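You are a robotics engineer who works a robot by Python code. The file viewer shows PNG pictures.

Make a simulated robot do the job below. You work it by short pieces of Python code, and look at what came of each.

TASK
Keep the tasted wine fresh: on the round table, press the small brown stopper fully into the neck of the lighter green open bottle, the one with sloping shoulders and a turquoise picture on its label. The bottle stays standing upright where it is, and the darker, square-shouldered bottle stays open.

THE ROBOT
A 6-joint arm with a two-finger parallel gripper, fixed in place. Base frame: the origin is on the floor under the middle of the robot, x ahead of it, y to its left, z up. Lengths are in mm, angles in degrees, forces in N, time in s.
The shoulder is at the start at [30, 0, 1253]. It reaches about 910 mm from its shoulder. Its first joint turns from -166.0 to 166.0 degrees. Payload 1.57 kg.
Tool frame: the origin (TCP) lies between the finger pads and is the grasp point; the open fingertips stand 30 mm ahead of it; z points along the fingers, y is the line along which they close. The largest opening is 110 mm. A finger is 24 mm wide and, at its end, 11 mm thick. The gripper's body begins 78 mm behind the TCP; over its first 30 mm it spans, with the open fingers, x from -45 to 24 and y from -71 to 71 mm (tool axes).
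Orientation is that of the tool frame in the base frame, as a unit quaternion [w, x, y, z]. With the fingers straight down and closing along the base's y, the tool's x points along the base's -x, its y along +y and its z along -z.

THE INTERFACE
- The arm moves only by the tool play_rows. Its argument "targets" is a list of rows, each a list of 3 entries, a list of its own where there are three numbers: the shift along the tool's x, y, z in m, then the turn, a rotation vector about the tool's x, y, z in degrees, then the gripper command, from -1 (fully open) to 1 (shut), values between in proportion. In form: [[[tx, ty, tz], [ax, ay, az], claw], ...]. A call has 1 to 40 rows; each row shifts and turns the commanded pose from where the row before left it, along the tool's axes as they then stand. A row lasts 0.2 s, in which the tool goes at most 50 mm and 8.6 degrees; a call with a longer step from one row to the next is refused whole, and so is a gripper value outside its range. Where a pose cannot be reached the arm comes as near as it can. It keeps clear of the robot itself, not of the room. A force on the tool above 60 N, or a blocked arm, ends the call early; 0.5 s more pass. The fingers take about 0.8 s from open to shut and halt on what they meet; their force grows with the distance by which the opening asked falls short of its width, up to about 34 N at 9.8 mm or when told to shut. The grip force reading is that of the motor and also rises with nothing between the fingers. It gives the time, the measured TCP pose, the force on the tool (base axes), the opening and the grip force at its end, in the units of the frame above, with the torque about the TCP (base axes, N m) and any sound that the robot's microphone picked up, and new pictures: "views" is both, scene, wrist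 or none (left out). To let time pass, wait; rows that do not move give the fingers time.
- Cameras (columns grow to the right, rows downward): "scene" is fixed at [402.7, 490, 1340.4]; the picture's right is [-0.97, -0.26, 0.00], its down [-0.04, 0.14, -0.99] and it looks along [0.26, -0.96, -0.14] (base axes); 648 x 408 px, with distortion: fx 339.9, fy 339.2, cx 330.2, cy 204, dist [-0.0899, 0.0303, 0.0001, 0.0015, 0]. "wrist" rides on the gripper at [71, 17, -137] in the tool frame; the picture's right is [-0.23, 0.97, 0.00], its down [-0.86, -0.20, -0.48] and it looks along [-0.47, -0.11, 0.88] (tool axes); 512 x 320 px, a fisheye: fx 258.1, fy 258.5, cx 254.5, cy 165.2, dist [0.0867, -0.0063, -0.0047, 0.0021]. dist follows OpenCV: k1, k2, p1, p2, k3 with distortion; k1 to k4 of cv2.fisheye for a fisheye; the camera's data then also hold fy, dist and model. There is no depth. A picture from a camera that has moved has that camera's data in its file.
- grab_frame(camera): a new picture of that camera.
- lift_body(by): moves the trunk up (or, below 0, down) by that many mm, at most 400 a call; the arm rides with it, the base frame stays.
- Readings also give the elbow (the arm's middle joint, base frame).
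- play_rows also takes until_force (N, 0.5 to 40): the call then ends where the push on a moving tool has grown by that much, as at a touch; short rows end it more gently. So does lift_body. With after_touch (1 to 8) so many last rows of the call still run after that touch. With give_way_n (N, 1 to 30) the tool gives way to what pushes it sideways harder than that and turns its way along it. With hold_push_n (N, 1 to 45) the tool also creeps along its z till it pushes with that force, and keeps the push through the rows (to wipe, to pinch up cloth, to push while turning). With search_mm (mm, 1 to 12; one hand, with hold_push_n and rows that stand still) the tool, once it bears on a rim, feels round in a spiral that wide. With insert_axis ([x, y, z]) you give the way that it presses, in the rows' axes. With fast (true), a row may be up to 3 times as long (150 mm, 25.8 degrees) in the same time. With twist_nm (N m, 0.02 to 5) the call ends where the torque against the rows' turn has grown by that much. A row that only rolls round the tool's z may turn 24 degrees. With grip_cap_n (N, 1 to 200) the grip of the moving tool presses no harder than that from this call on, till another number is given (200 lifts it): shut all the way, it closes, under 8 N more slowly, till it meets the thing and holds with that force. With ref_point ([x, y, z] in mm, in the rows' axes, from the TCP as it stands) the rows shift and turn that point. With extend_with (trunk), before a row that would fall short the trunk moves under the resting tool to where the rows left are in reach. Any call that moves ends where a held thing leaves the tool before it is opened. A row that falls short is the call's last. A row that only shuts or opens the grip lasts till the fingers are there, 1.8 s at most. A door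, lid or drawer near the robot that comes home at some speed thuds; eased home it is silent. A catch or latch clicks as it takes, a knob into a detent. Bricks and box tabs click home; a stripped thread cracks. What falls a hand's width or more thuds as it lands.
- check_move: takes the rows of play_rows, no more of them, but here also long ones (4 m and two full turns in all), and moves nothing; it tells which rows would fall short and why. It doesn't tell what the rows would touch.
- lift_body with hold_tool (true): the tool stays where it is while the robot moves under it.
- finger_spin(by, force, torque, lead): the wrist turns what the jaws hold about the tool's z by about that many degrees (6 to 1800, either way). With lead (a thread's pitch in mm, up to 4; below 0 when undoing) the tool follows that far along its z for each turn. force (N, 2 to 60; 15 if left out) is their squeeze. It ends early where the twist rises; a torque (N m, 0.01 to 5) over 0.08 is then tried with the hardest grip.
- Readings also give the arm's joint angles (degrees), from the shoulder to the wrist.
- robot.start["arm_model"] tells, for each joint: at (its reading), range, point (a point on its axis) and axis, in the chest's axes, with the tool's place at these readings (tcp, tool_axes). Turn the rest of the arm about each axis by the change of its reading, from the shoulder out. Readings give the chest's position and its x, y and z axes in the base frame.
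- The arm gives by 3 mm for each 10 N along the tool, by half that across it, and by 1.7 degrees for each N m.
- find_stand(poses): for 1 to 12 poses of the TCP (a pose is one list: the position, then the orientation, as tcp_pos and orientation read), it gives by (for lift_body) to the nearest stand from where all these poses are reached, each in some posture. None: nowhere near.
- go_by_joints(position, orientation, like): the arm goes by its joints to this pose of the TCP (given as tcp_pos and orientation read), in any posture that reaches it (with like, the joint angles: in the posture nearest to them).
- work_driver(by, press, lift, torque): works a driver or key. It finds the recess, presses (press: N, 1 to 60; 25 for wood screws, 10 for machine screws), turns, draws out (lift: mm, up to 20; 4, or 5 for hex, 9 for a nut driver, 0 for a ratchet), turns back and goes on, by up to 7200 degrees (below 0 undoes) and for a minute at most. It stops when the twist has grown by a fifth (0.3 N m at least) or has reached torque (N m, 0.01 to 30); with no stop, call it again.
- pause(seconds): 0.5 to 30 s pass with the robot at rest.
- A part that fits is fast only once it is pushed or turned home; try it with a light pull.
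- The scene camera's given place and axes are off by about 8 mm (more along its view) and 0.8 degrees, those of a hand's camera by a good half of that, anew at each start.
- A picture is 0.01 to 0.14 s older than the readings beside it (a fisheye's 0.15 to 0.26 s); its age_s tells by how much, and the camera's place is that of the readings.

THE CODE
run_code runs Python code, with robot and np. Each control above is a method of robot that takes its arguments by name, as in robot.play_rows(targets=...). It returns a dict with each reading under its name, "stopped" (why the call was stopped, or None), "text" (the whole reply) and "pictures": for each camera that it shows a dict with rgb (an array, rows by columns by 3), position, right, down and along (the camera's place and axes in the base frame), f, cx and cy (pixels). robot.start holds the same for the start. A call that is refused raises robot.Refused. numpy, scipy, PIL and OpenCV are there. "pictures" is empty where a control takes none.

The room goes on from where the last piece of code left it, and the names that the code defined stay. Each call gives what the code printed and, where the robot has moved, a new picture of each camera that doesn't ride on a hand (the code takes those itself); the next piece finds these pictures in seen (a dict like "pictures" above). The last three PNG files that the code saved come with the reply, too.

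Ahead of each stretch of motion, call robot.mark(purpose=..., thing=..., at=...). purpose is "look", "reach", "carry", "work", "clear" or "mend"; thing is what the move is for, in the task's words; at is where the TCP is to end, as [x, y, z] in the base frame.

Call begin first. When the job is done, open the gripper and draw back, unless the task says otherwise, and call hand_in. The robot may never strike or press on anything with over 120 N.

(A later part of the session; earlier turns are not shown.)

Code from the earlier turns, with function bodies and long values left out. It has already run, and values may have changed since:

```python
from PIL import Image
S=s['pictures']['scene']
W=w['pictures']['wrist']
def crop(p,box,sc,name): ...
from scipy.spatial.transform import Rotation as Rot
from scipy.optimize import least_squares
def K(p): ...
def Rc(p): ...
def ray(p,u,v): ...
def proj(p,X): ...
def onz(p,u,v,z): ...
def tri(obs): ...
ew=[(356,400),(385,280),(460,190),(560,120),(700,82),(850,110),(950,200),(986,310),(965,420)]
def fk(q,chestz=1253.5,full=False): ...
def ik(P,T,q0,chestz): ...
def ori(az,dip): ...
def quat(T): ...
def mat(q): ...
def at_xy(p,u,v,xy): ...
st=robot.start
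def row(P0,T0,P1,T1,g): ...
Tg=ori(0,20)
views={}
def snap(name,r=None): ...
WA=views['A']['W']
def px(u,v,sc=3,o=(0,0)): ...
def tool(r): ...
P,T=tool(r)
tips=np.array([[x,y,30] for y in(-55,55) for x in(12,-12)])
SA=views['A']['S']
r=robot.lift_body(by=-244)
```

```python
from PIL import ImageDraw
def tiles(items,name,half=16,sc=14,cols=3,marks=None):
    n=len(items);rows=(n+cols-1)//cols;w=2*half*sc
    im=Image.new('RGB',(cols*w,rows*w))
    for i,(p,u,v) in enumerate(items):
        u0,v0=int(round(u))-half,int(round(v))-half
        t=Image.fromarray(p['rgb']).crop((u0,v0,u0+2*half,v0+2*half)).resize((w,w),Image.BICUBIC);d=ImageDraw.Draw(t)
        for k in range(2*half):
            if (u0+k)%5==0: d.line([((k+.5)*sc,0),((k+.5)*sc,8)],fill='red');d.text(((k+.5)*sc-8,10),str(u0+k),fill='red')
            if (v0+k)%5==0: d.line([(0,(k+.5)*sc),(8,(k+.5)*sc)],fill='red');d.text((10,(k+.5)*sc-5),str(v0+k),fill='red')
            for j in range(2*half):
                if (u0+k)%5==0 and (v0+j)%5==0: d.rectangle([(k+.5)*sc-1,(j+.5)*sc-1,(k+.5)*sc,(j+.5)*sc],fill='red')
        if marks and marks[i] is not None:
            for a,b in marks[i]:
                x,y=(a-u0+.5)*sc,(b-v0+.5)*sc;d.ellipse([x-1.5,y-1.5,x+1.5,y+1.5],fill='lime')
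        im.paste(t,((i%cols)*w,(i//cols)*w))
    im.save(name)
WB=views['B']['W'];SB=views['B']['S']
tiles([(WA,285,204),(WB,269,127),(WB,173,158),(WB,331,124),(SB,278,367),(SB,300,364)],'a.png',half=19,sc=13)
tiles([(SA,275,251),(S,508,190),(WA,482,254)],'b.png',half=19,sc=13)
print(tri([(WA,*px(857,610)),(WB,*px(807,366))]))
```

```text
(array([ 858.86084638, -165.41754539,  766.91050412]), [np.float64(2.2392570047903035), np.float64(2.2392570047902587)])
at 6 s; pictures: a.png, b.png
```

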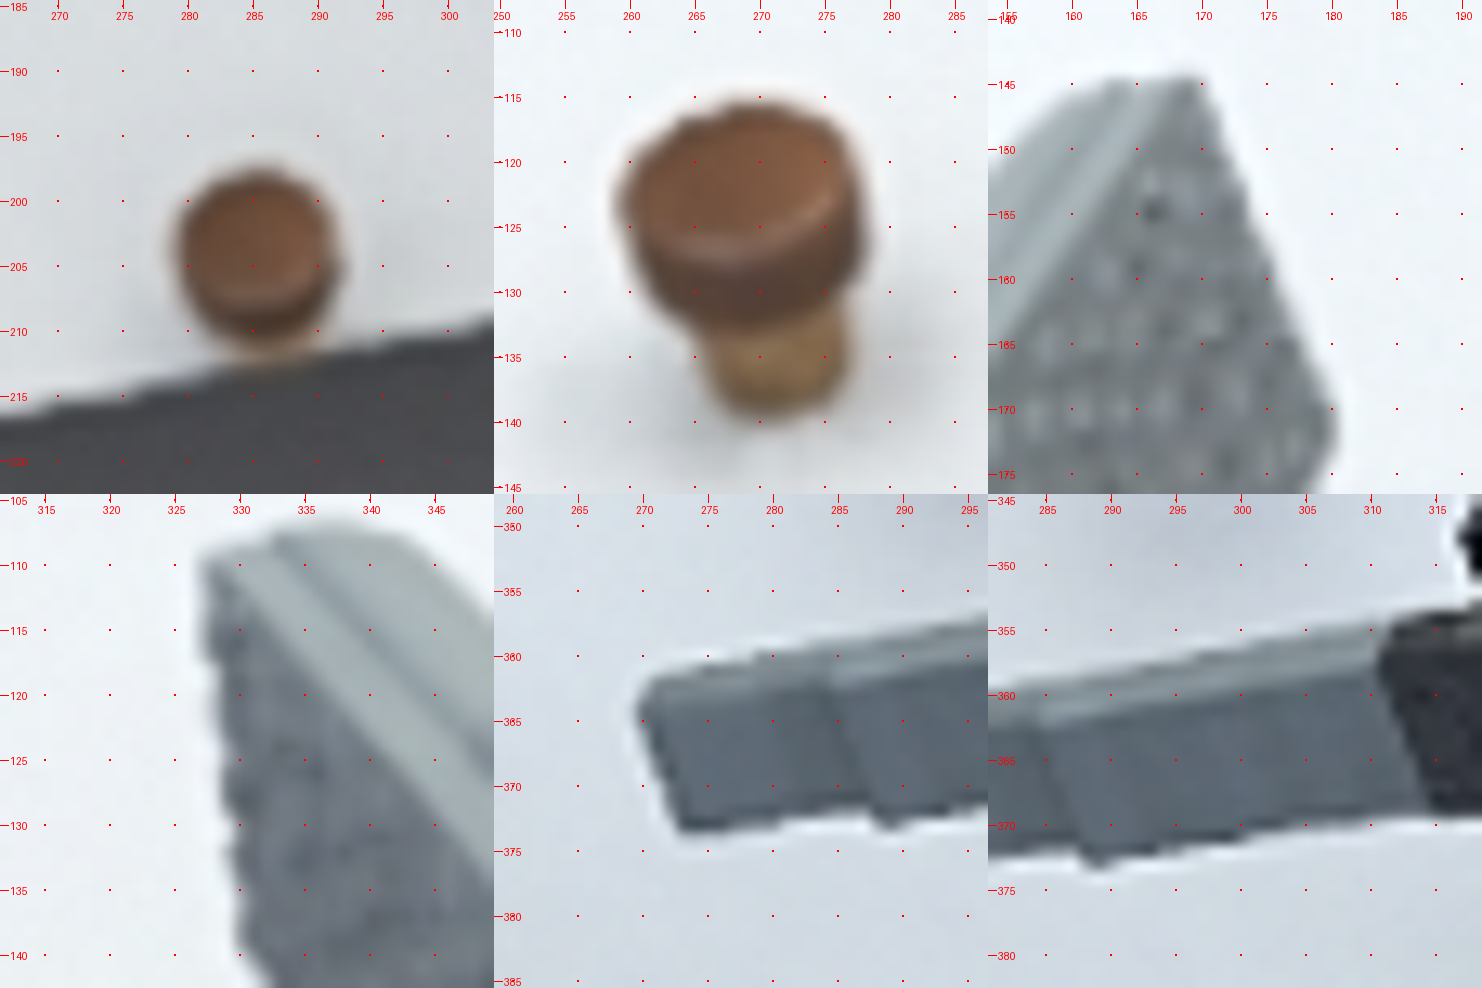

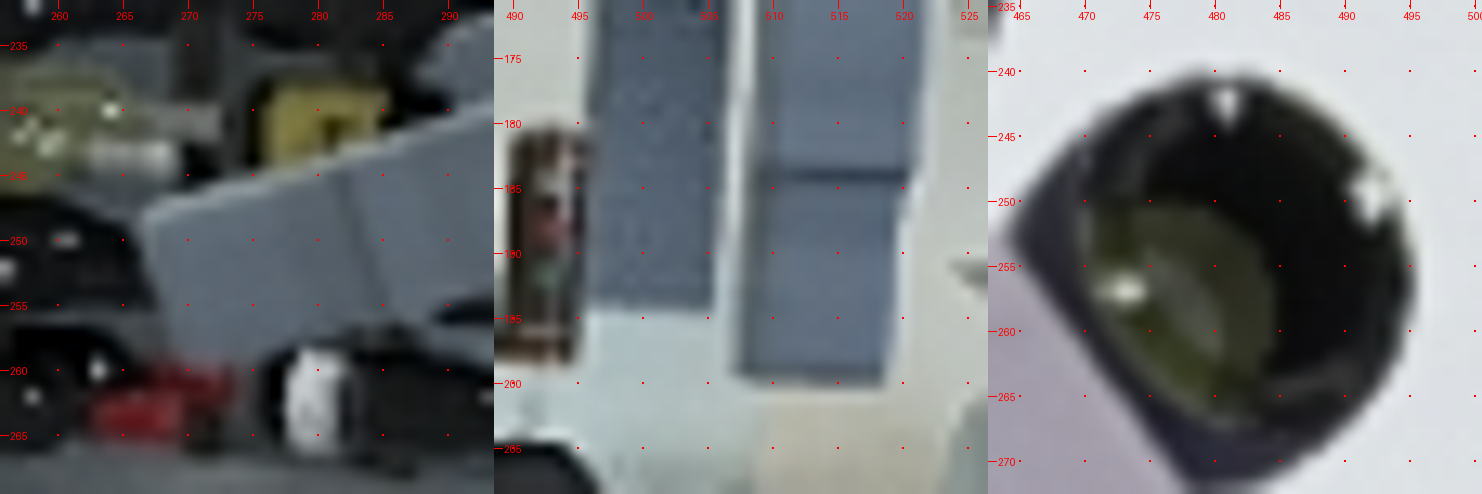

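```python
views['0']=dict(W=W,S=S,r=st)
def adj(p,x):
    q=dict(p);R=Rc(p);q['position']=p['position']+R@x[:3]
    R2=R@Rot.from_rotvec(np.radians(x[3:6])).as_matrix();q['right'],q['down'],q['along']=R2.T;return q
obs={'stop':[('0','S',217.3,386.9,.4),('A','W',285.2,203,.4),('B','W',268,121.5,.4)],
 'mouth':[('0','S',341.2,272.5,.5),('A','W',482.3,254,.5)],
 'g1':[('0','S',*px(188,537,5,(170,230)),.6),('B','W',*px(1103,171),.7)],
 'g2':[('0','S',*px(307,478,5,(170,230)),.6),('B','W',*px(1240,175),.7),('A','W',*px(1186,403),1.2)],
 'gb1':[('0','S',*px(174,398,5,(170,230)),.8),('B','W',*px(1106,42),1.5),('A','W',*px(1085,319),1.5)],
 'gb2':[('0','S',*px(299,348,5,(170,230)),.8),('B','W',*px(1258,42),1.5),('A','W',*px(1201,323),1.5)],
}
tobs=[('B','W',(12,-55,30),170,144,.7),('B','W',(-12,-55,30),180.8,171.5,.7),('B','W',(12,55,30),327,109,.7),('B','W',(-12,55,30),330,139.5,.7),
('B','S',(12,-64,30),269.7,364,.7),('B','S',(-12,-64,30),273,373.8,.7),('A','S',(12,-64,30),266.5,248.5,.7),('A','S',(-12,-64,30),269.7,259.5,.7),
('0','S',(0,64,30),513.7,200.1,.7),('0','S',(0,-55,30),500.5,194.3,.7)]
def ba(verbose=True):
    names=list(obs)
    X0=np.concatenate([tri([(views[a][b],u,v) for a,b,u,v,s in obs[n]])[0] for n in names])
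    def f(x):
        c={'W':x[:6],'S':x[6:12]};res=[x[:3]/3,x[3:6]/.35,x[6:9]/np.array([6,6,10]),x[9:12]/.6]
        for i,n in enumerate(names):
            for a,b,u,v,s in obs[n]: res.append((proj(adj(views[a][b],c[b]),x[12+3*i:15+3*i])[0]-[u,v])/s)
        for a,b,pt,u,v,s in tobs:
            P,T=tool(views[a]['r']);res.append((proj(adj(views[a][b],c[b]),P+T@np.array(pt))[0]-[u,v])/s)
        return np.concatenate(res)
    o=least_squares(f,np.r_[np.zeros(12),X0]);sd=np.sqrt(np.diag(np.linalg.inv(o.jac.T@o.jac)))
    if verbose:
        print(o.x[:12].round(2),sd[:12].round(2));print(o.fun[12:].reshape(-1,2).round(1).tolist())
        for i,n in enumerate(names): print(n,o.x[12+3*i:15+3*i].round(1),sd[12+3*i:15+3*i].round(1))
    return o.x[:6],o.x[6:12],{n:o.x[12+3*i:15+3*i] for i,n in enumerate(names)}
np.set_printoptions(suppress=True,linewidth=150)
cw,cs,pts3=ba()
```

```text
[-0.81 -1.2   3.94 -0.4   0.82  0.01  6.82  2.89 11.23  0.19  0.69 -0.24] [0.76 0.71 0.74 0.21 0.21 0.18 3.18 2.61 2.04 0.2  0.23 0.12]
[[-0.1, 0.5], [1.2, 0.5], [-0.7, -0.6], [-0.6, -0.0], [0.1, 0.2], [0.0, 0.2], [0.0, -0.1], [-0.1, -0.3], [-0.5, 0.1], [0.9, 0.3], [0.2, 0.2], [-0.4, 0.0], [0.5, -0.3], [0.2, -0.6], [-1.1, 0.7], [0.8, -0.1], [-0.1, -1.4], [1.0, 0.3], [-0.9, -0.7], [-0.2, 1.9], [-0.7, -1.0], [0.4, -0.0], [-0.3, -0.1], [1.3, 1.0], [-0.5, -0.2], [0.7, 0.1]]
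stop [ 851.5 -170.9  769.5] [1.9 1.1 1.5]
mouth [ 581.4 -351.2 1034.5] [1.  2.1 2.2]
g1 [1053.1 -423.4  734.9] [6.  4.5 3.8]
g2 [1023.  -525.7  732.2] [6.  5.6 4.2]
gb1 [1053.2 -419.8  836.6] [6.1 5.  3.8]
gb2 [1017.3 -516.9  838. ] [6.7 6.5 4.3]
at 6 s; pictures: none, as the robot has not moved
```

```python
def claw(w): return 1-2*w/110.
def ease(n):
    t=np.arange(1,n+1)/n;return .5-.5*np.cos(np.pi*t)
def bez(ctrl,t):
    c=[np.array(p,float) for p in ctrl]
    while len(c)>1: c=[a*(1-t)+b*t for a,b in zip(c,c[1:])]
    return c[0]
def path(r,ctrl,T1,n,g0,g1):
    P,T=tool(r);Pp,Tp=P,T;rv=Rot.from_matrix(T.T@T1).as_rotvec();rows=[]
    for t in ease(n):
        Pn=bez([P]+list(ctrl),t);Tn=T@Rot.from_rotvec(rv*t).as_matrix()
        rows.append(row(Pp,Tp,Pn,Tn,g0+(g1-g0)*t));Pp,Tp=Pn,Tn
    return rows
rows=path(r,[[730,-168,825],[795,-171,796]],Tg,9,-1,claw(64))
c=robot.check_move(targets=rows);print(c['text'])
if 'every row' in c['text']:
    robot.mark(purpose='reach',thing='small brown stopper',at=[838,-171,775])
    r=robot.play_rows(targets=rows);print(r['text'])
    v=snap('C',r)
    u=proj(adj(v['W'],cw),pts3['stop'])[0];print(u)
    tiles([(v['W'],u[0],u[1]+8)],'a.png',half=32,sc=14,cols=1,marks=[[u]])
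```

```text
every row is in reach
time_s: 8.4
tcp_pos: [794.3, -172.8, 794.1]
orientation: [-0.002, 0.819, 0.0, 0.574]
force: [0.4, -0.4, 0.1]
wrist_torque: [-0.02, 0.01, 0.01]
gripper_width: 65.0
gripper_force: 0.1
joint angles: [17.9, 68.8, 0.0, 71.5, -21.9, -39.0, -148.7]
elbow: [349.8, -104.8, 1098.4]
joints allow a turn about the tool's z of: [320.0, -20.0]
trunk travel left (down, up): [-2.0, 588.0]
chest position: [-0.1, 0.7, 1008.6]
chest axes: [[1.0, 0.0, 0.0], [0.0, 1.0, 0.0], [0.0, 0.0, 1.0]]
[250.98157477 130.38252739]
at 8 s; pictures: scene, w.png, a.png
```

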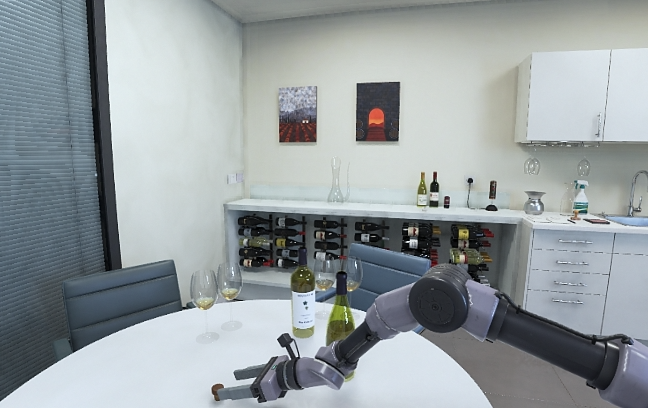

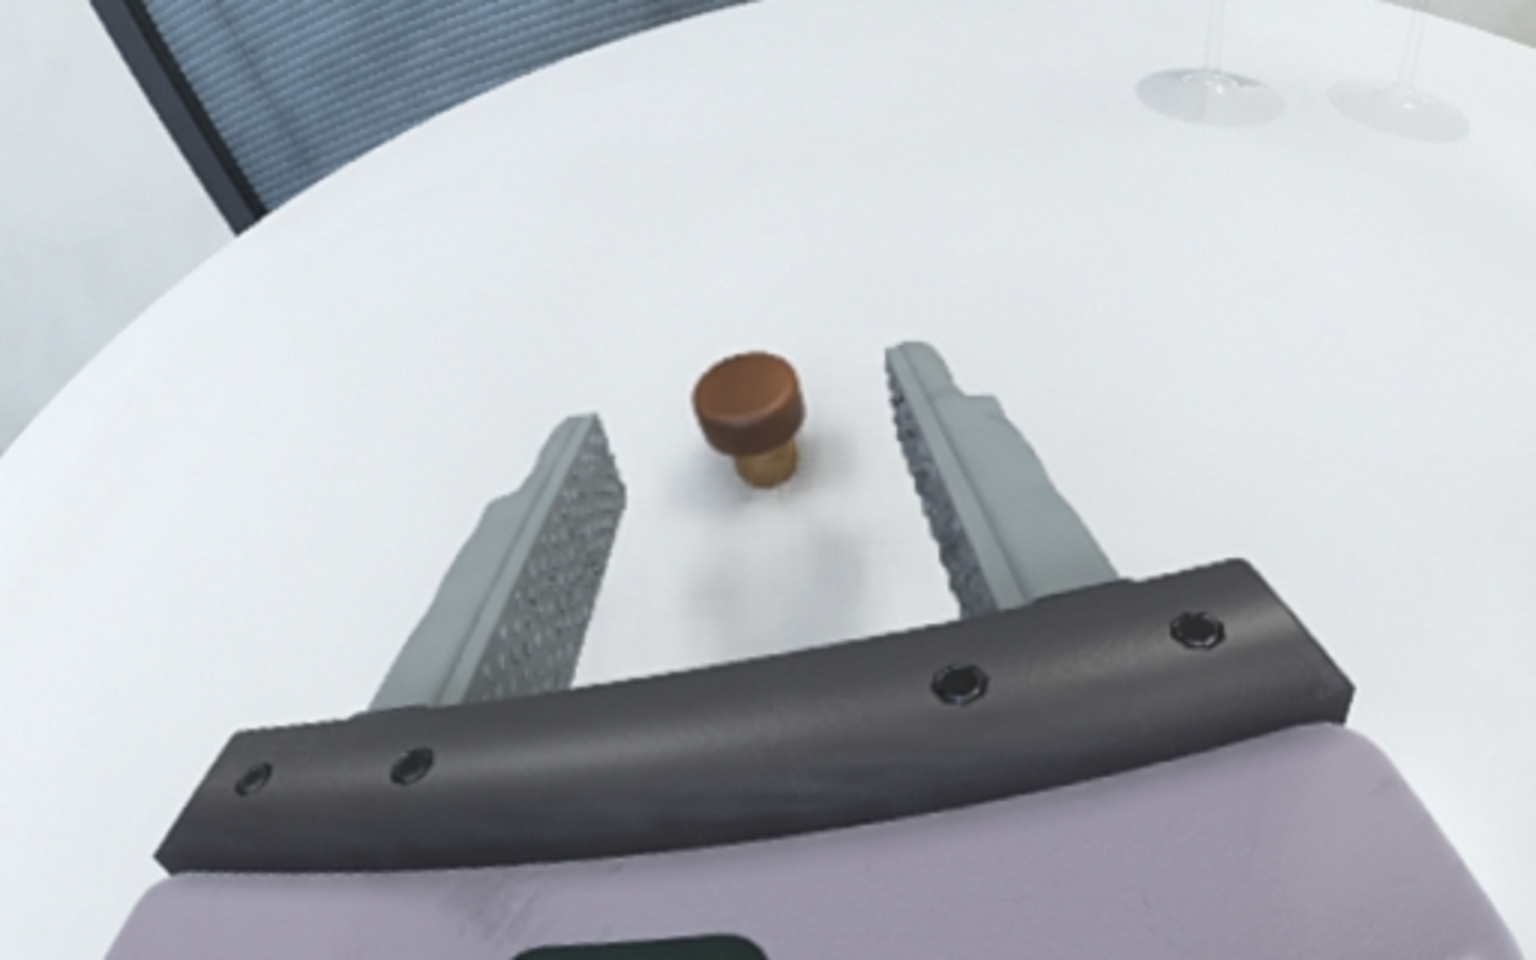

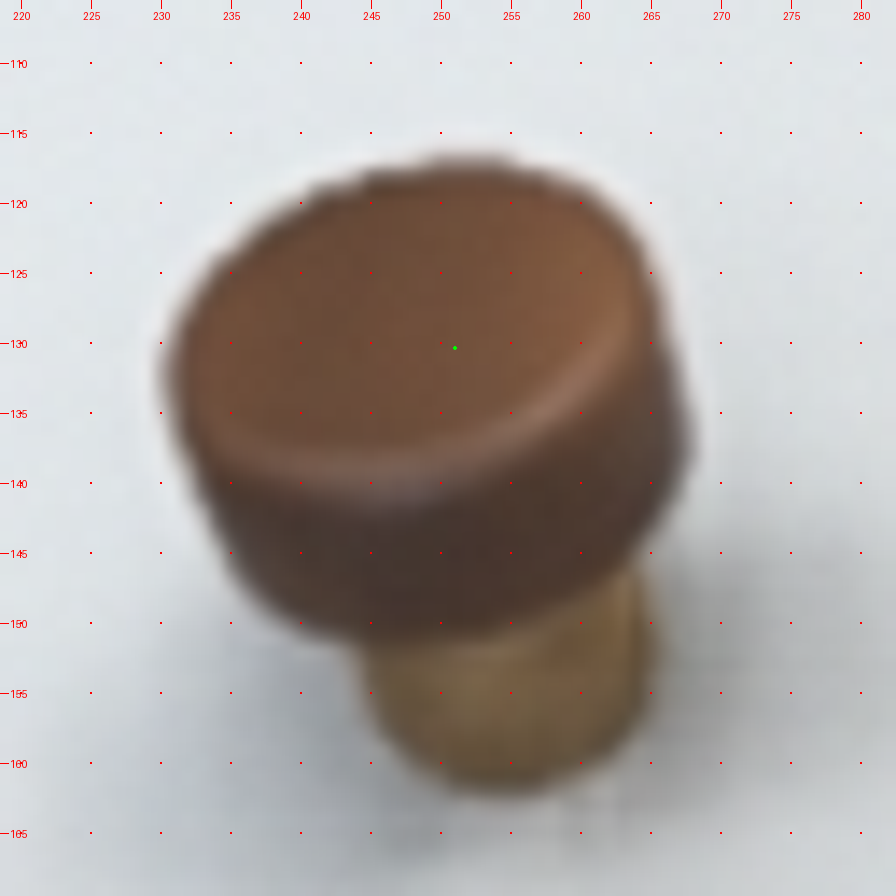

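```python
WC=views['C']['W']
for n in 'ABC':
    rr=views[n]['r'];P,T=tool(rr);print(n,P,fk(rr['joint angles'],rr['chest position'][2])[0].round(1),(T.T@(views[n]['W']['position']-P)).round(2))
obs['stop'].append(('C','W',248.1,128.2,.4))
obs['g1'].append(('C','W',*px(1210,95),.8));obs['g2'].append(('C','W',*px(1398,108),.8))
tobs+= [('C','W',(12,-32.5,30),*px(597,412),.7),('C','W',(-12,-32.5,30),*px(627,496),.7),('C','W',(12,32.5,30),*px(885,349),.7)]
def ba(verbose=True):
    names=list(obs);vn=list(views);nv=len(vn);o0=12+6*nv
    X0=np.concatenate([tri([(views[a][b],u,v) for a,b,u,v,s in obs[n]])[0] for n in names])
    def cam(x,a,b,noise=True):
        p=adj(views[a][b],x[:6] if b=='W' else x[6:12])
        if b=='W' and noise: p=adj(p,x[12+6*vn.index(a):18+6*vn.index(a)])
        return p
    def f(x):
        res=[x[:3]/3,x[3:6]/.35,x[6:9]/np.array([6,6,10]),x[9:12]/.6,x[12:o0]/np.tile([.5,.5,.5,.07,.07,.07],nv)]
        for i,n in enumerate(names):
            for a,b,u,v,s in obs[n]: res.append((proj(cam(x,a,b),x[o0+3*i:o0+3+3*i])[0]-[u,v])/s)
        for a,b,pt,u,v,s in tobs:
            P,T=tool(views[a]['r']);pt=np.array(pt,float)
            pt=pt+[np.sign(pt[0])*x[-3],np.sign(pt[1])*x[-2],x[-1]]
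            res.append((proj(cam(x,a,b,False),P+T@pt)[0]-[u,v])/s)
        res.append(x[-3:]/np.array([1,.7,.7]))
        return np.concatenate(res)
    o=least_squares(f,np.r_[np.zeros(o0),X0,0,0,0]);sd=np.sqrt(np.diag(np.linalg.inv(o.jac.T@o.jac)))
    if verbose:
        print(o.x[:12].round(2),sd[:12].round(2),o.x[-3:].round(2));print(o.fun[o0:-3].reshape(-1,2).round(1).tolist())
        for i,n in enumerate(names): print(n,o.x[o0+3*i:o0+3+3*i].round(1),sd[o0+3*i:o0+3+3*i].round(1))
    return o.x[:6],o.x[6:12],{n:o.x[o0+3*i:o0+3+3*i] for i,n in enumerate(names)},(lambda a,b:cam(o.x,a,b))
cw,cs,pts3,cam=ba()
def circ(c,rad,n=36,R=np.eye(3)):
    a=np.linspace(0,2*np.pi,n,endpoint=False);return np.array(c)+rad*np.c_[np.cos(a),np.sin(a),0*a]@R.T
def stopper(c,R=np.eye(3),rh=14.7,hh=13.5,rs=9.2,H=34):
    c=np.array(c);z=R[:,2];return np.r_[circ(c-z*.7,rh,R=R),circ(c-z*hh,rh,R=R),circ(c-z*H,rs,R=R)]
M=stopper(pts3['stop'])
tiles([(WC,250,139),(WB,269,127),(S,217,390)],'a.png',half=26,sc=10,marks=[proj(cam('C','W'),M),proj(cam('B','W'),M),proj(cam('0','S'),M)])
```

```text
A [ 638.4 -160.2 1159.9] [ 639.7 -159.5 1159.3] [  72.41   15.6  -135.05]
B [ 639.7 -159.3  917.5] [ 639.9 -159.6  915.5] [  70.08   18.1  -136.74]
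C [ 794.3 -172.8  794.1] [ 794.7 -172.   794.3] [  71.98   16.58 -137.45]
[ 1.88 -0.07  1.83 -0.17  0.29 -0.11  6.59  5.05 10.03  0.35  0.69 -0.18] [0.62 0.62 1.33 0.16 0.17 0.17 2.9  2.5  1.91 0.18 0.2  0.11] [-0.43  1.3   0.12]
[[-0.3, 0.0], [0.9, 0.3], [-0.5, -0.7], [0.0, 0.3], [0.2, 0.0], [-0.0, -0.0], [0.0, 0.2], [0.1, 0.0], [-0.0, -0.2], [0.0, -0.4], [-0.2, -0.1], [0.8, 0.6], [-0.3, 0.1], [0.1, 0.1], [-0.4, 0.0], [0.4, -0.2], [0.1, -0.6], [-1.0, 0.6], [0.8, -0.0], [-2.3, -0.8], [-1.8, -1.1], [-1.5, -0.5], [-0.7, 0.1], [-0.6, -0.4], [0.3, 0.1], [-0.3, 0.2], [1.1, 0.7], [-0.5, -0.3], [0.3, -0.0], [2.4, 0.6], [2.0, 0.8], [1.7, 0.8]]
stop [ 851.7 -169.6  771.6] [1.7 0.6 1.4]
mouth [ 581.1 -352.8 1034.1] [1.2 2.3 2.2]
g1 [1050.4 -418.6  739.4] [5.2 3.6 3.1]
g2 [1019.8 -519.6  737.7] [4.7 4.4 3.2]
gb1 [1051.8 -416.7  839.9] [5.7 4.6 3.7]
gb2 [1016.1 -513.4  841.1] [6.3 6.  4.2]
at 8 s; pictures: a.png
```

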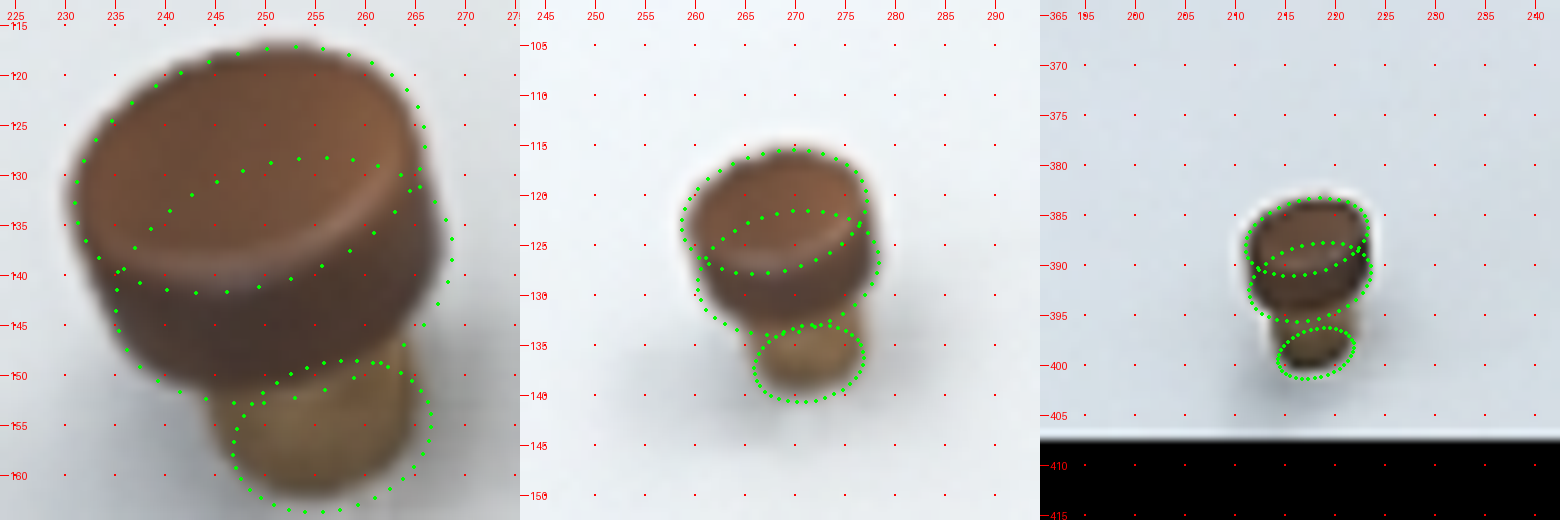

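```python
for n in '0ABC':
    rr=views[n]['r'];P,T=fk(rr['joint angles'],rr['chest position'][2]);print(n,(T.T@(views[n]['W']['position']-P)).round(2),np.degrees(Rot.from_matrix(T.T@Rc(views[n]['W'])).as_rotvec()).round(2))
def tool(r): 
    P,T=fk(r['joint angles'],r['chest position'][2]);return P,Rot.from_matrix(T).as_matrix()
cw,cs,pts3,cam=ba()
M=stopper(pts3['stop'],rh=14.5,hh=13,H=33)
tiles([(WC,250,139),(WB,269,127),(S,217,390)],'a.png',half=26,sc=10,marks=[proj(cam('C','W'),M),proj(cam('B','W'),M),proj(cam('0','S'),M)])
```

```text
0 [  70.81   16.61 -136.96] [-20.48 -25.67 100.68]
A [  72.67   16.61 -136.37] [-20.41 -25.72 100.72]
B [  71.71   17.62 -137.72] [-20.31 -25.61 100.72]
C [  71.68   17.35 -137.75] [-20.53 -25.81 100.7 ]
[ 1.56  0.54  3.45 -0.16  0.36  0.02  5.14  5.25  8.73  0.34  0.75 -0.28] [0.61 0.62 1.34 0.16 0.17 0.17 2.91 2.51 1.91 0.18 0.2  0.11] [-0.64  1.05 -0.04]
[[-0.4, -0.2], [0.8, 0.3], [-0.7, -0.7], [0.1, 0.4], [0.1, 0.0], [-0.0, -0.0], [0.0, 0.2], [0.1, 0.0], [-0.0, -0.1], [0.1, -0.3], [-0.1, -0.2], [0.8, 0.6], [-0.3, 0.1], [0.1, 0.2], [-0.4, 0.0], [0.4, -0.3], [0.2, -0.5], [-1.0, 0.6], [0.8, -0.1], [-0.5, 0.7], [-0.4, -0.2], [-0.4, 1.2], [0.2, 1.0], [-0.1, -0.1], [0.7, 0.1], [-0.6, 0.2], [0.6, 0.4], [-0.5, -0.2], [0.3, 0.0], [0.7, -0.9], [0.4, -1.0], [-0.1, -1.1]]
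stop [ 852.  -169.4  770.2] [1.7 0.6 1.4]
mouth [ 581.  -351.1 1034.1] [1.2 2.3 2.2]
g1 [1050.8 -419.1  737.4] [5.3 3.6 3.1]
g2 [1019.8 -520.   735.7] [4.7 4.4 3.2]
gb1 [1052.5 -417.3  837.8] [5.8 4.6 3.7]
gb2 [1016.4 -514.   839.2] [6.3 6.1 4.2]
at 8 s; pictures: a.png
```

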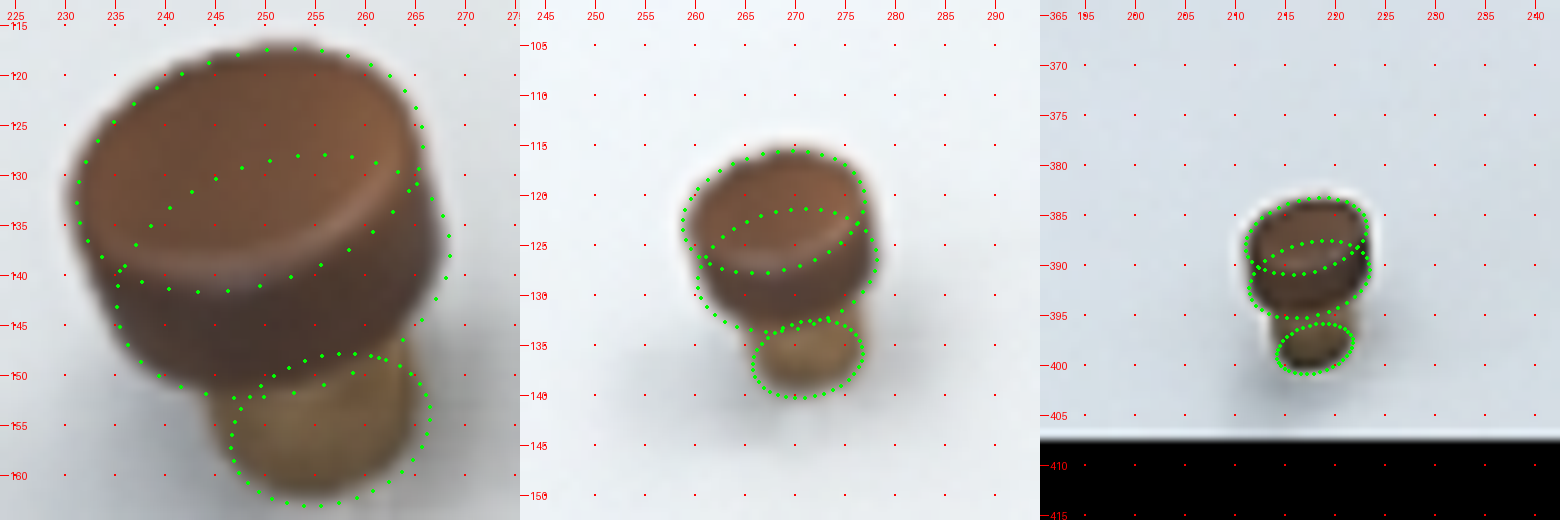

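```python
PG=np.array([842.5,-169.5,772.3])
rows=path(r,[PG],Tg,5,claw(64),claw(44))
c=robot.check_move(targets=rows);print(c['text'])
if 'every row' in c['text']:
    robot.mark(purpose='reach',thing='small brown stopper',at=list(map(float,PG)))
    r=robot.play_rows(targets=rows);print(r['text'],tool(r)[0])
    v=snap('D',r)
    P,T=tool(r);w2=r['gripper_width']/2+1
    F=np.array([[x,y,z] for x in(-11.4,11.4) for y in(-w2,w2) for z in(0,10,20,30)])@T.T+P
    tiles([(v['W'],258,165),(v['S'],225,385)],'a.png',half=45,sc=8,cols=2,marks=[proj(adj(v['W'],cw),np.r_[M,F]),proj(adj(v['S'],cs),F)])
```

```text
every row is in reach
time_s: 10.0
tcp_pos: [844.3, -170.7, 772.3]
orientation: [0.004, 0.82, -0.003, 0.573]
force: [-0.6, 0.1, 0.6]
wrist_torque: [0.01, 0.0, -0.01]
gripper_width: 43.0
gripper_force: 0.1
joint angles: [16.0, 79.7, 0.0, 50.8, -30.6, -28.1, -143.3]
elbow: [362.0, -95.0, 1032.5]
joints allow a turn about the tool's z of: [310.0, -30.0]
trunk travel left (down, up): [-2.0, 588.0]
chest position: [-0.1, 0.7, 1008.6]
chest axes: [[1.0, 0.0, 0.0], [0.0, 1.0, 0.0], [0.0, 0.0, 1.0]] [ 843.22425547 -169.37178213  771.14204412]
at 10 s; pictures: scene, w.png, a.png
```

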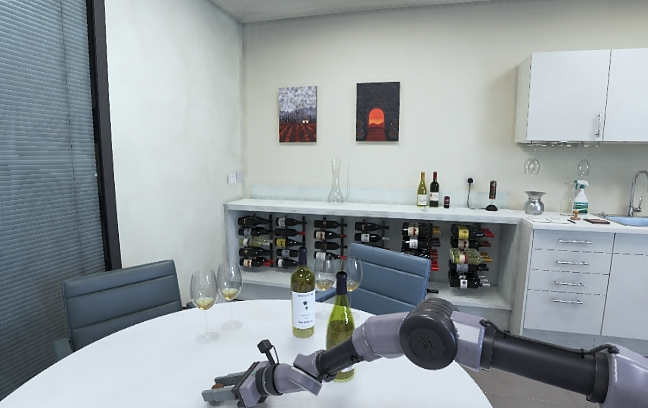

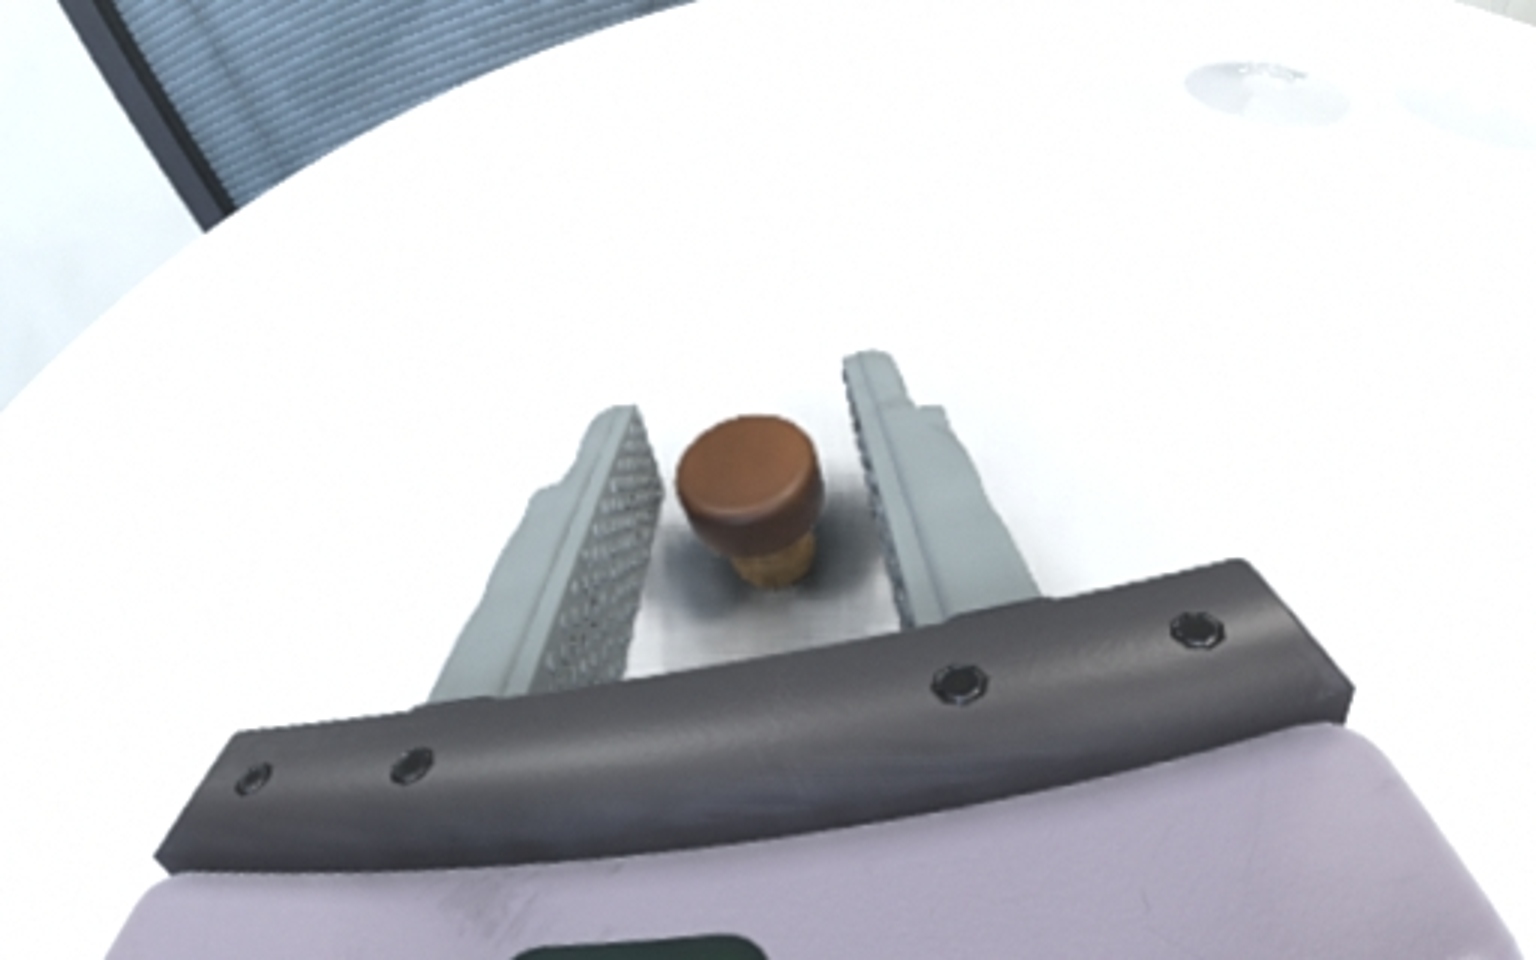

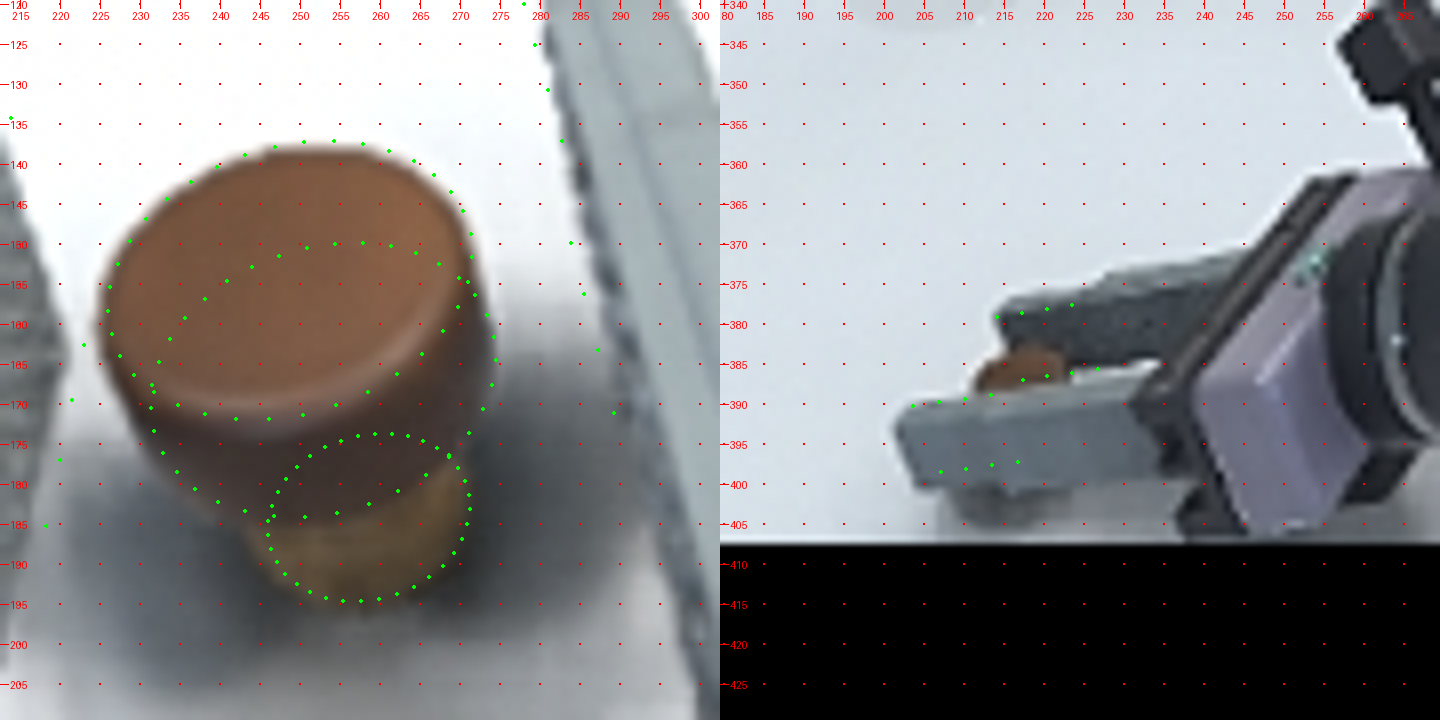

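```python
Z=[0.,0.,0.]
r=robot.play_rows(targets=[[Z,Z,1.0]]);print(r['text'],tool(r)[0])
v=snap('E',r)
tiles([(v['W'],250,165)],'a.png',half=42,sc=11,cols=1,marks=[proj(adj(v['W'],cw),M)])
```

```text
time_s: 10.9
tcp_pos: [844.3, -170.7, 772.3]
orientation: [0.004, 0.82, -0.003, 0.573]
force: [-0.3, 1.1, -0.4]
mean force: [0.04, -0.06, -0.18]
wrist_torque: [0.02, 0.01, 0.0]
gripper_width: 28.3
gripper_force: 34.3
joint angles: [16.0, 79.7, 0.0, 50.8, -30.6, -28.1, -143.3]
elbow: [362.0, -95.0, 1032.5]
joints allow a turn about the tool's z of: [310.0, -30.0]
trunk travel left (down, up): [-2.0, 588.0]
chest position: [-0.1, 0.7, 1008.6]
chest axes: [[1.0, 0.0, 0.0], [0.0, 1.0, 0.0], [0.0, 0.0, 1.0]] [ 843.22425547 -169.37178213  771.14204412]
at 11 s; pictures: scene, w.png, a.png
```

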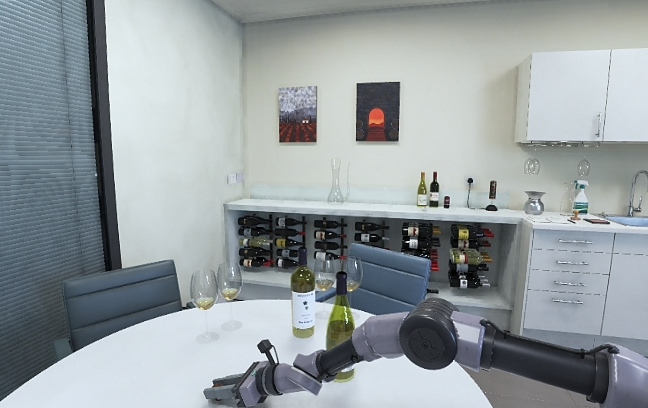

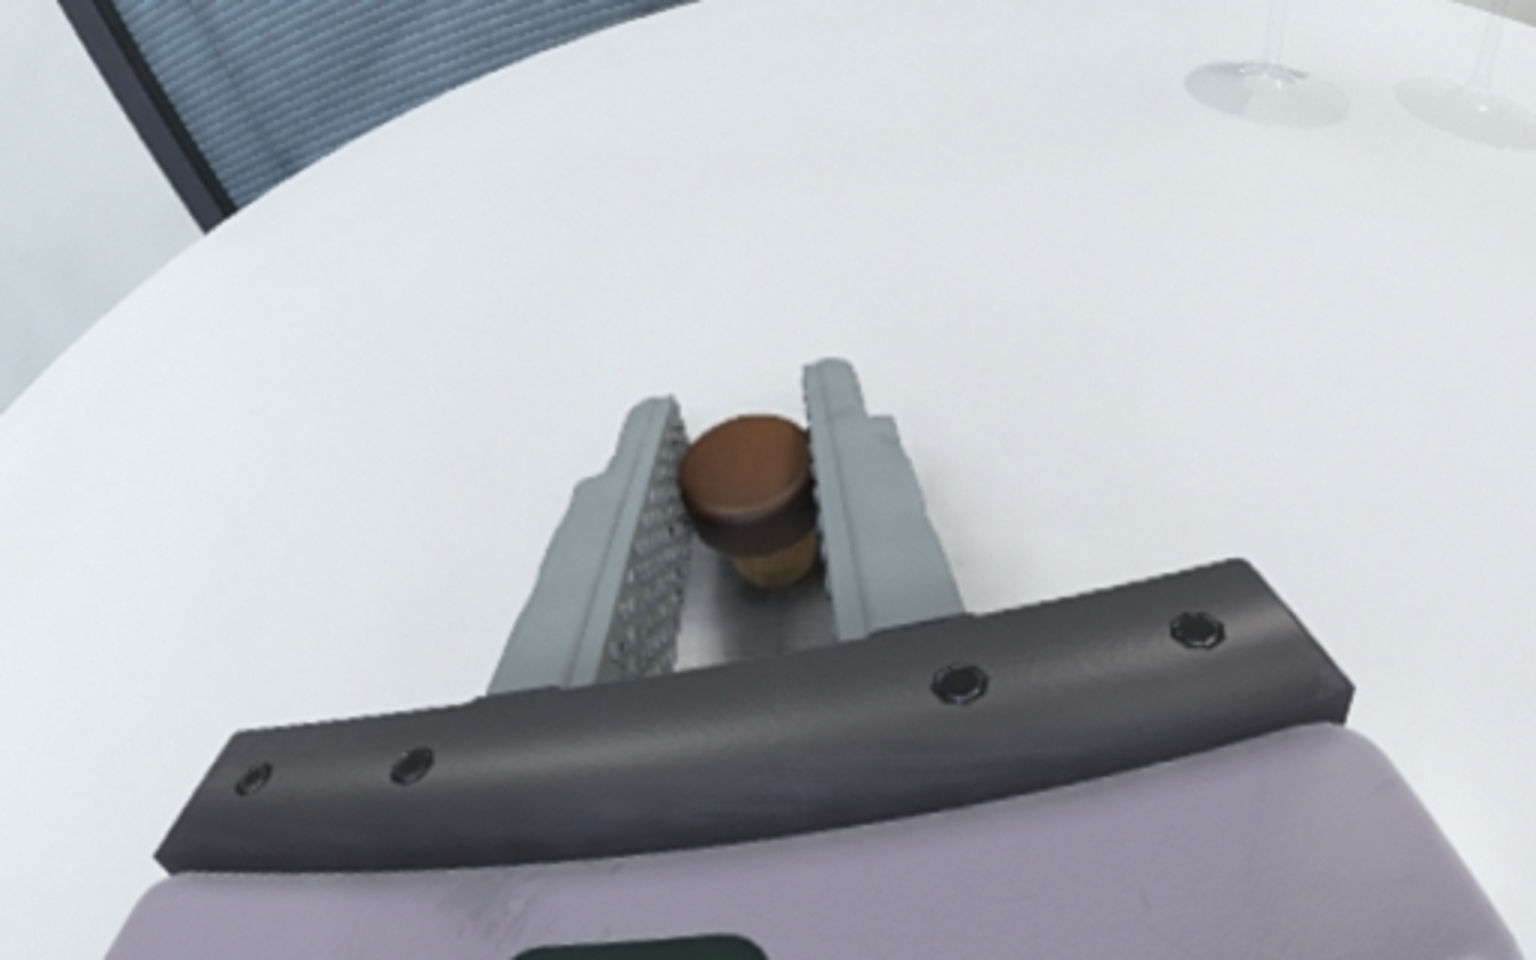

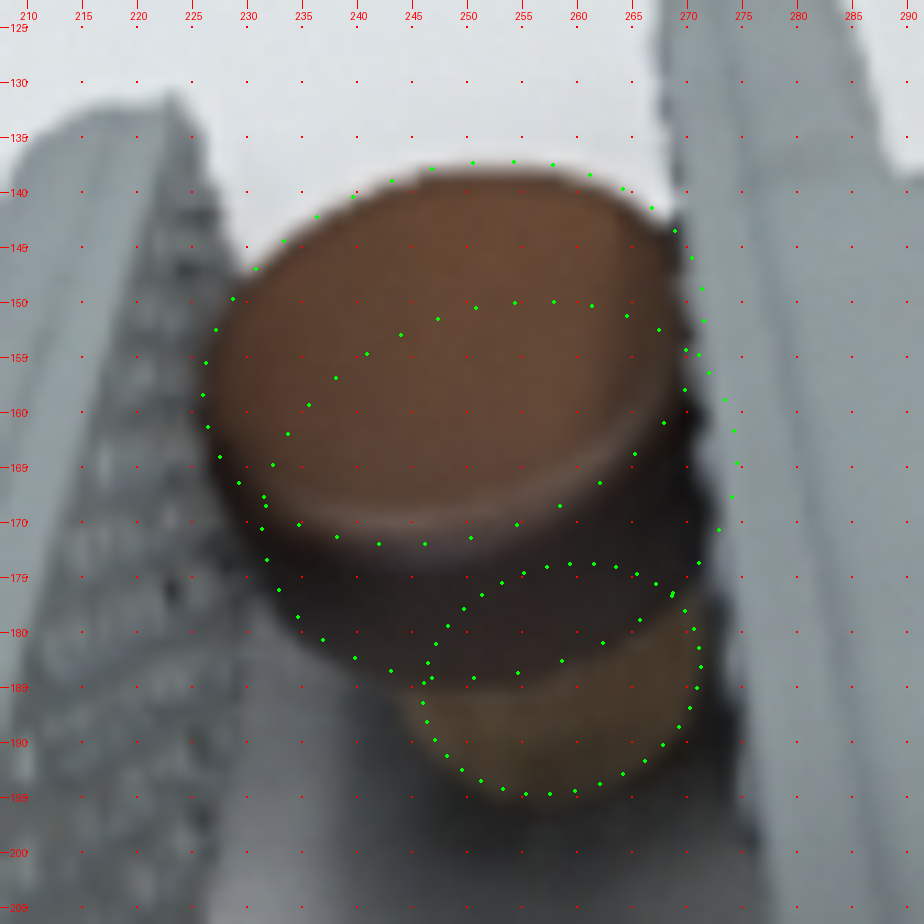

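```python
P,T=tool(r);TE=T.copy()
ctrl=[[835,-169,910],[620,-150,1135],[575,-298,1093]]
q=r['joint angles']
for t in ease(18):
    p=bez([P]+ctrl,t);q,e=ik(p,TE,q,1008.6);print(p.round(),q.round(),round(e,1))
rows=path(r,ctrl,TE,18,1,1);print(max(np.linalg.norm(x[0]) for x in rows))
c=robot.check_move(targets=rows);print(c['text'])
ok=all(bez([P]+ctrl,t)[2]>1075 for t in ease(60) if bez([P]+ctrl,t)[1]<-235)
print(ok)
if ok and 'every row' in c['text']:
    robot.mark(purpose='carry',thing='small brown stopper',at=[572,-351,1076])
    r=robot.play_rows(targets=rows);print(r['text'],tool(r)[0])
    v=snap('F',r)
    m=circ(pts3['mouth'],14);u=proj(adj(v['W'],cw),pts3['mouth'])[0]
    tiles([(v['W'],*u),(v['S'],345,268)],'a.png',half=32,sc=12,cols=2,marks=[proj(adj(v['W'],cw),m),None])
```

```text
[ 843. -169.  774.] [  16.   79.    0.   51.  -31.  -28. -143.] 0.0
[ 842. -169.  784.] [  16.   78.    0.   53.  -31.  -28. -143.] 0.0
[ 839. -169.  800.] [  16.   75.    0.   56.  -30.  -28. -143.] 0.0
[ 832. -169.  823.] [  16.   71.    0.   61.  -30.  -29. -144.] 0.0
[ 821. -168.  852.] [  17.   65.    0.   67.  -30.  -29. -144.] 0.0
[ 804. -169.  886.] [  17.   59.    0.   74.  -30.  -30. -144.] 0.0
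[ 781. -170.  924.] [  18.   51.    0.   81.  -31.  -31. -143.] 0.0
[ 754. -172.  962.] [  19.   44.    0.   88.  -34.  -31. -140.] 0.0
[ 723. -178. 1000.] [  21.   36.    0.   94.  -38.  -31. -136.] 0.0
[ 691. -187. 1033.] [  23.   30.    0.   99.  -45.  -31. -131.] 0.0
[ 661. -200. 1060.] [  26.   24.    0.  103.  -52.  -32. -124.] 0.0
[ 635. -215. 1080.] [  30.   20.    0.  105.  -58.  -34. -118.] 0.0
[ 613. -234. 1092.] [  33.   18.    0.  106.  -63.  -37. -113.] 0.0
[ 597. -253. 1097.] [  37.   17.    0.  106.  -67.  -40. -110.] 0.0
[ 586. -270. 1098.] [  39.   18.    0.  105.  -68.  -43. -108.] 0.0
[ 580. -285. 1096.] [  41.   18.    0.  105.  -69.  -45. -106.] 0.0
[ 576. -295. 1094.] [  43.   19.    0.  104.  -70.  -46. -106.] 0.0
[ 575. -298. 1093.] [  43.   19.    0.  104.  -70.  -46. -106.] 0.0
0.04879178325503854
every row is in reach
True
time_s: 14.8
tcp_pos: [574.4, -299.2, 1094.0]
orientation: [0.003, 0.82, -0.002, 0.573]
force: [-0.5, -0.2, -0.4]
wrist_torque: [0.01, -0.02, 0.02]
gripper_width: 28.3
gripper_force: 33.7
joint angles: [43.2, 19.4, 0.0, 103.7, -70.0, -46.6, -105.8]
elbow: [137.6, -100.7, 1318.7]
joints allow a turn about the tool's z of: [280.0, -60.0]
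trunk travel left (down, up): [-2.0, 588.0]
chest position: [-0.1, 0.7, 1008.6]
chest axes: [[1.0, 0.0, 0.0], [0.0, 1.0, 0.0], [0.0, 0.0, 1.0]] [ 574.24787486 -298.35019766 1092.96438057]
at 15 s; pictures: scene, w.png, a.png
```

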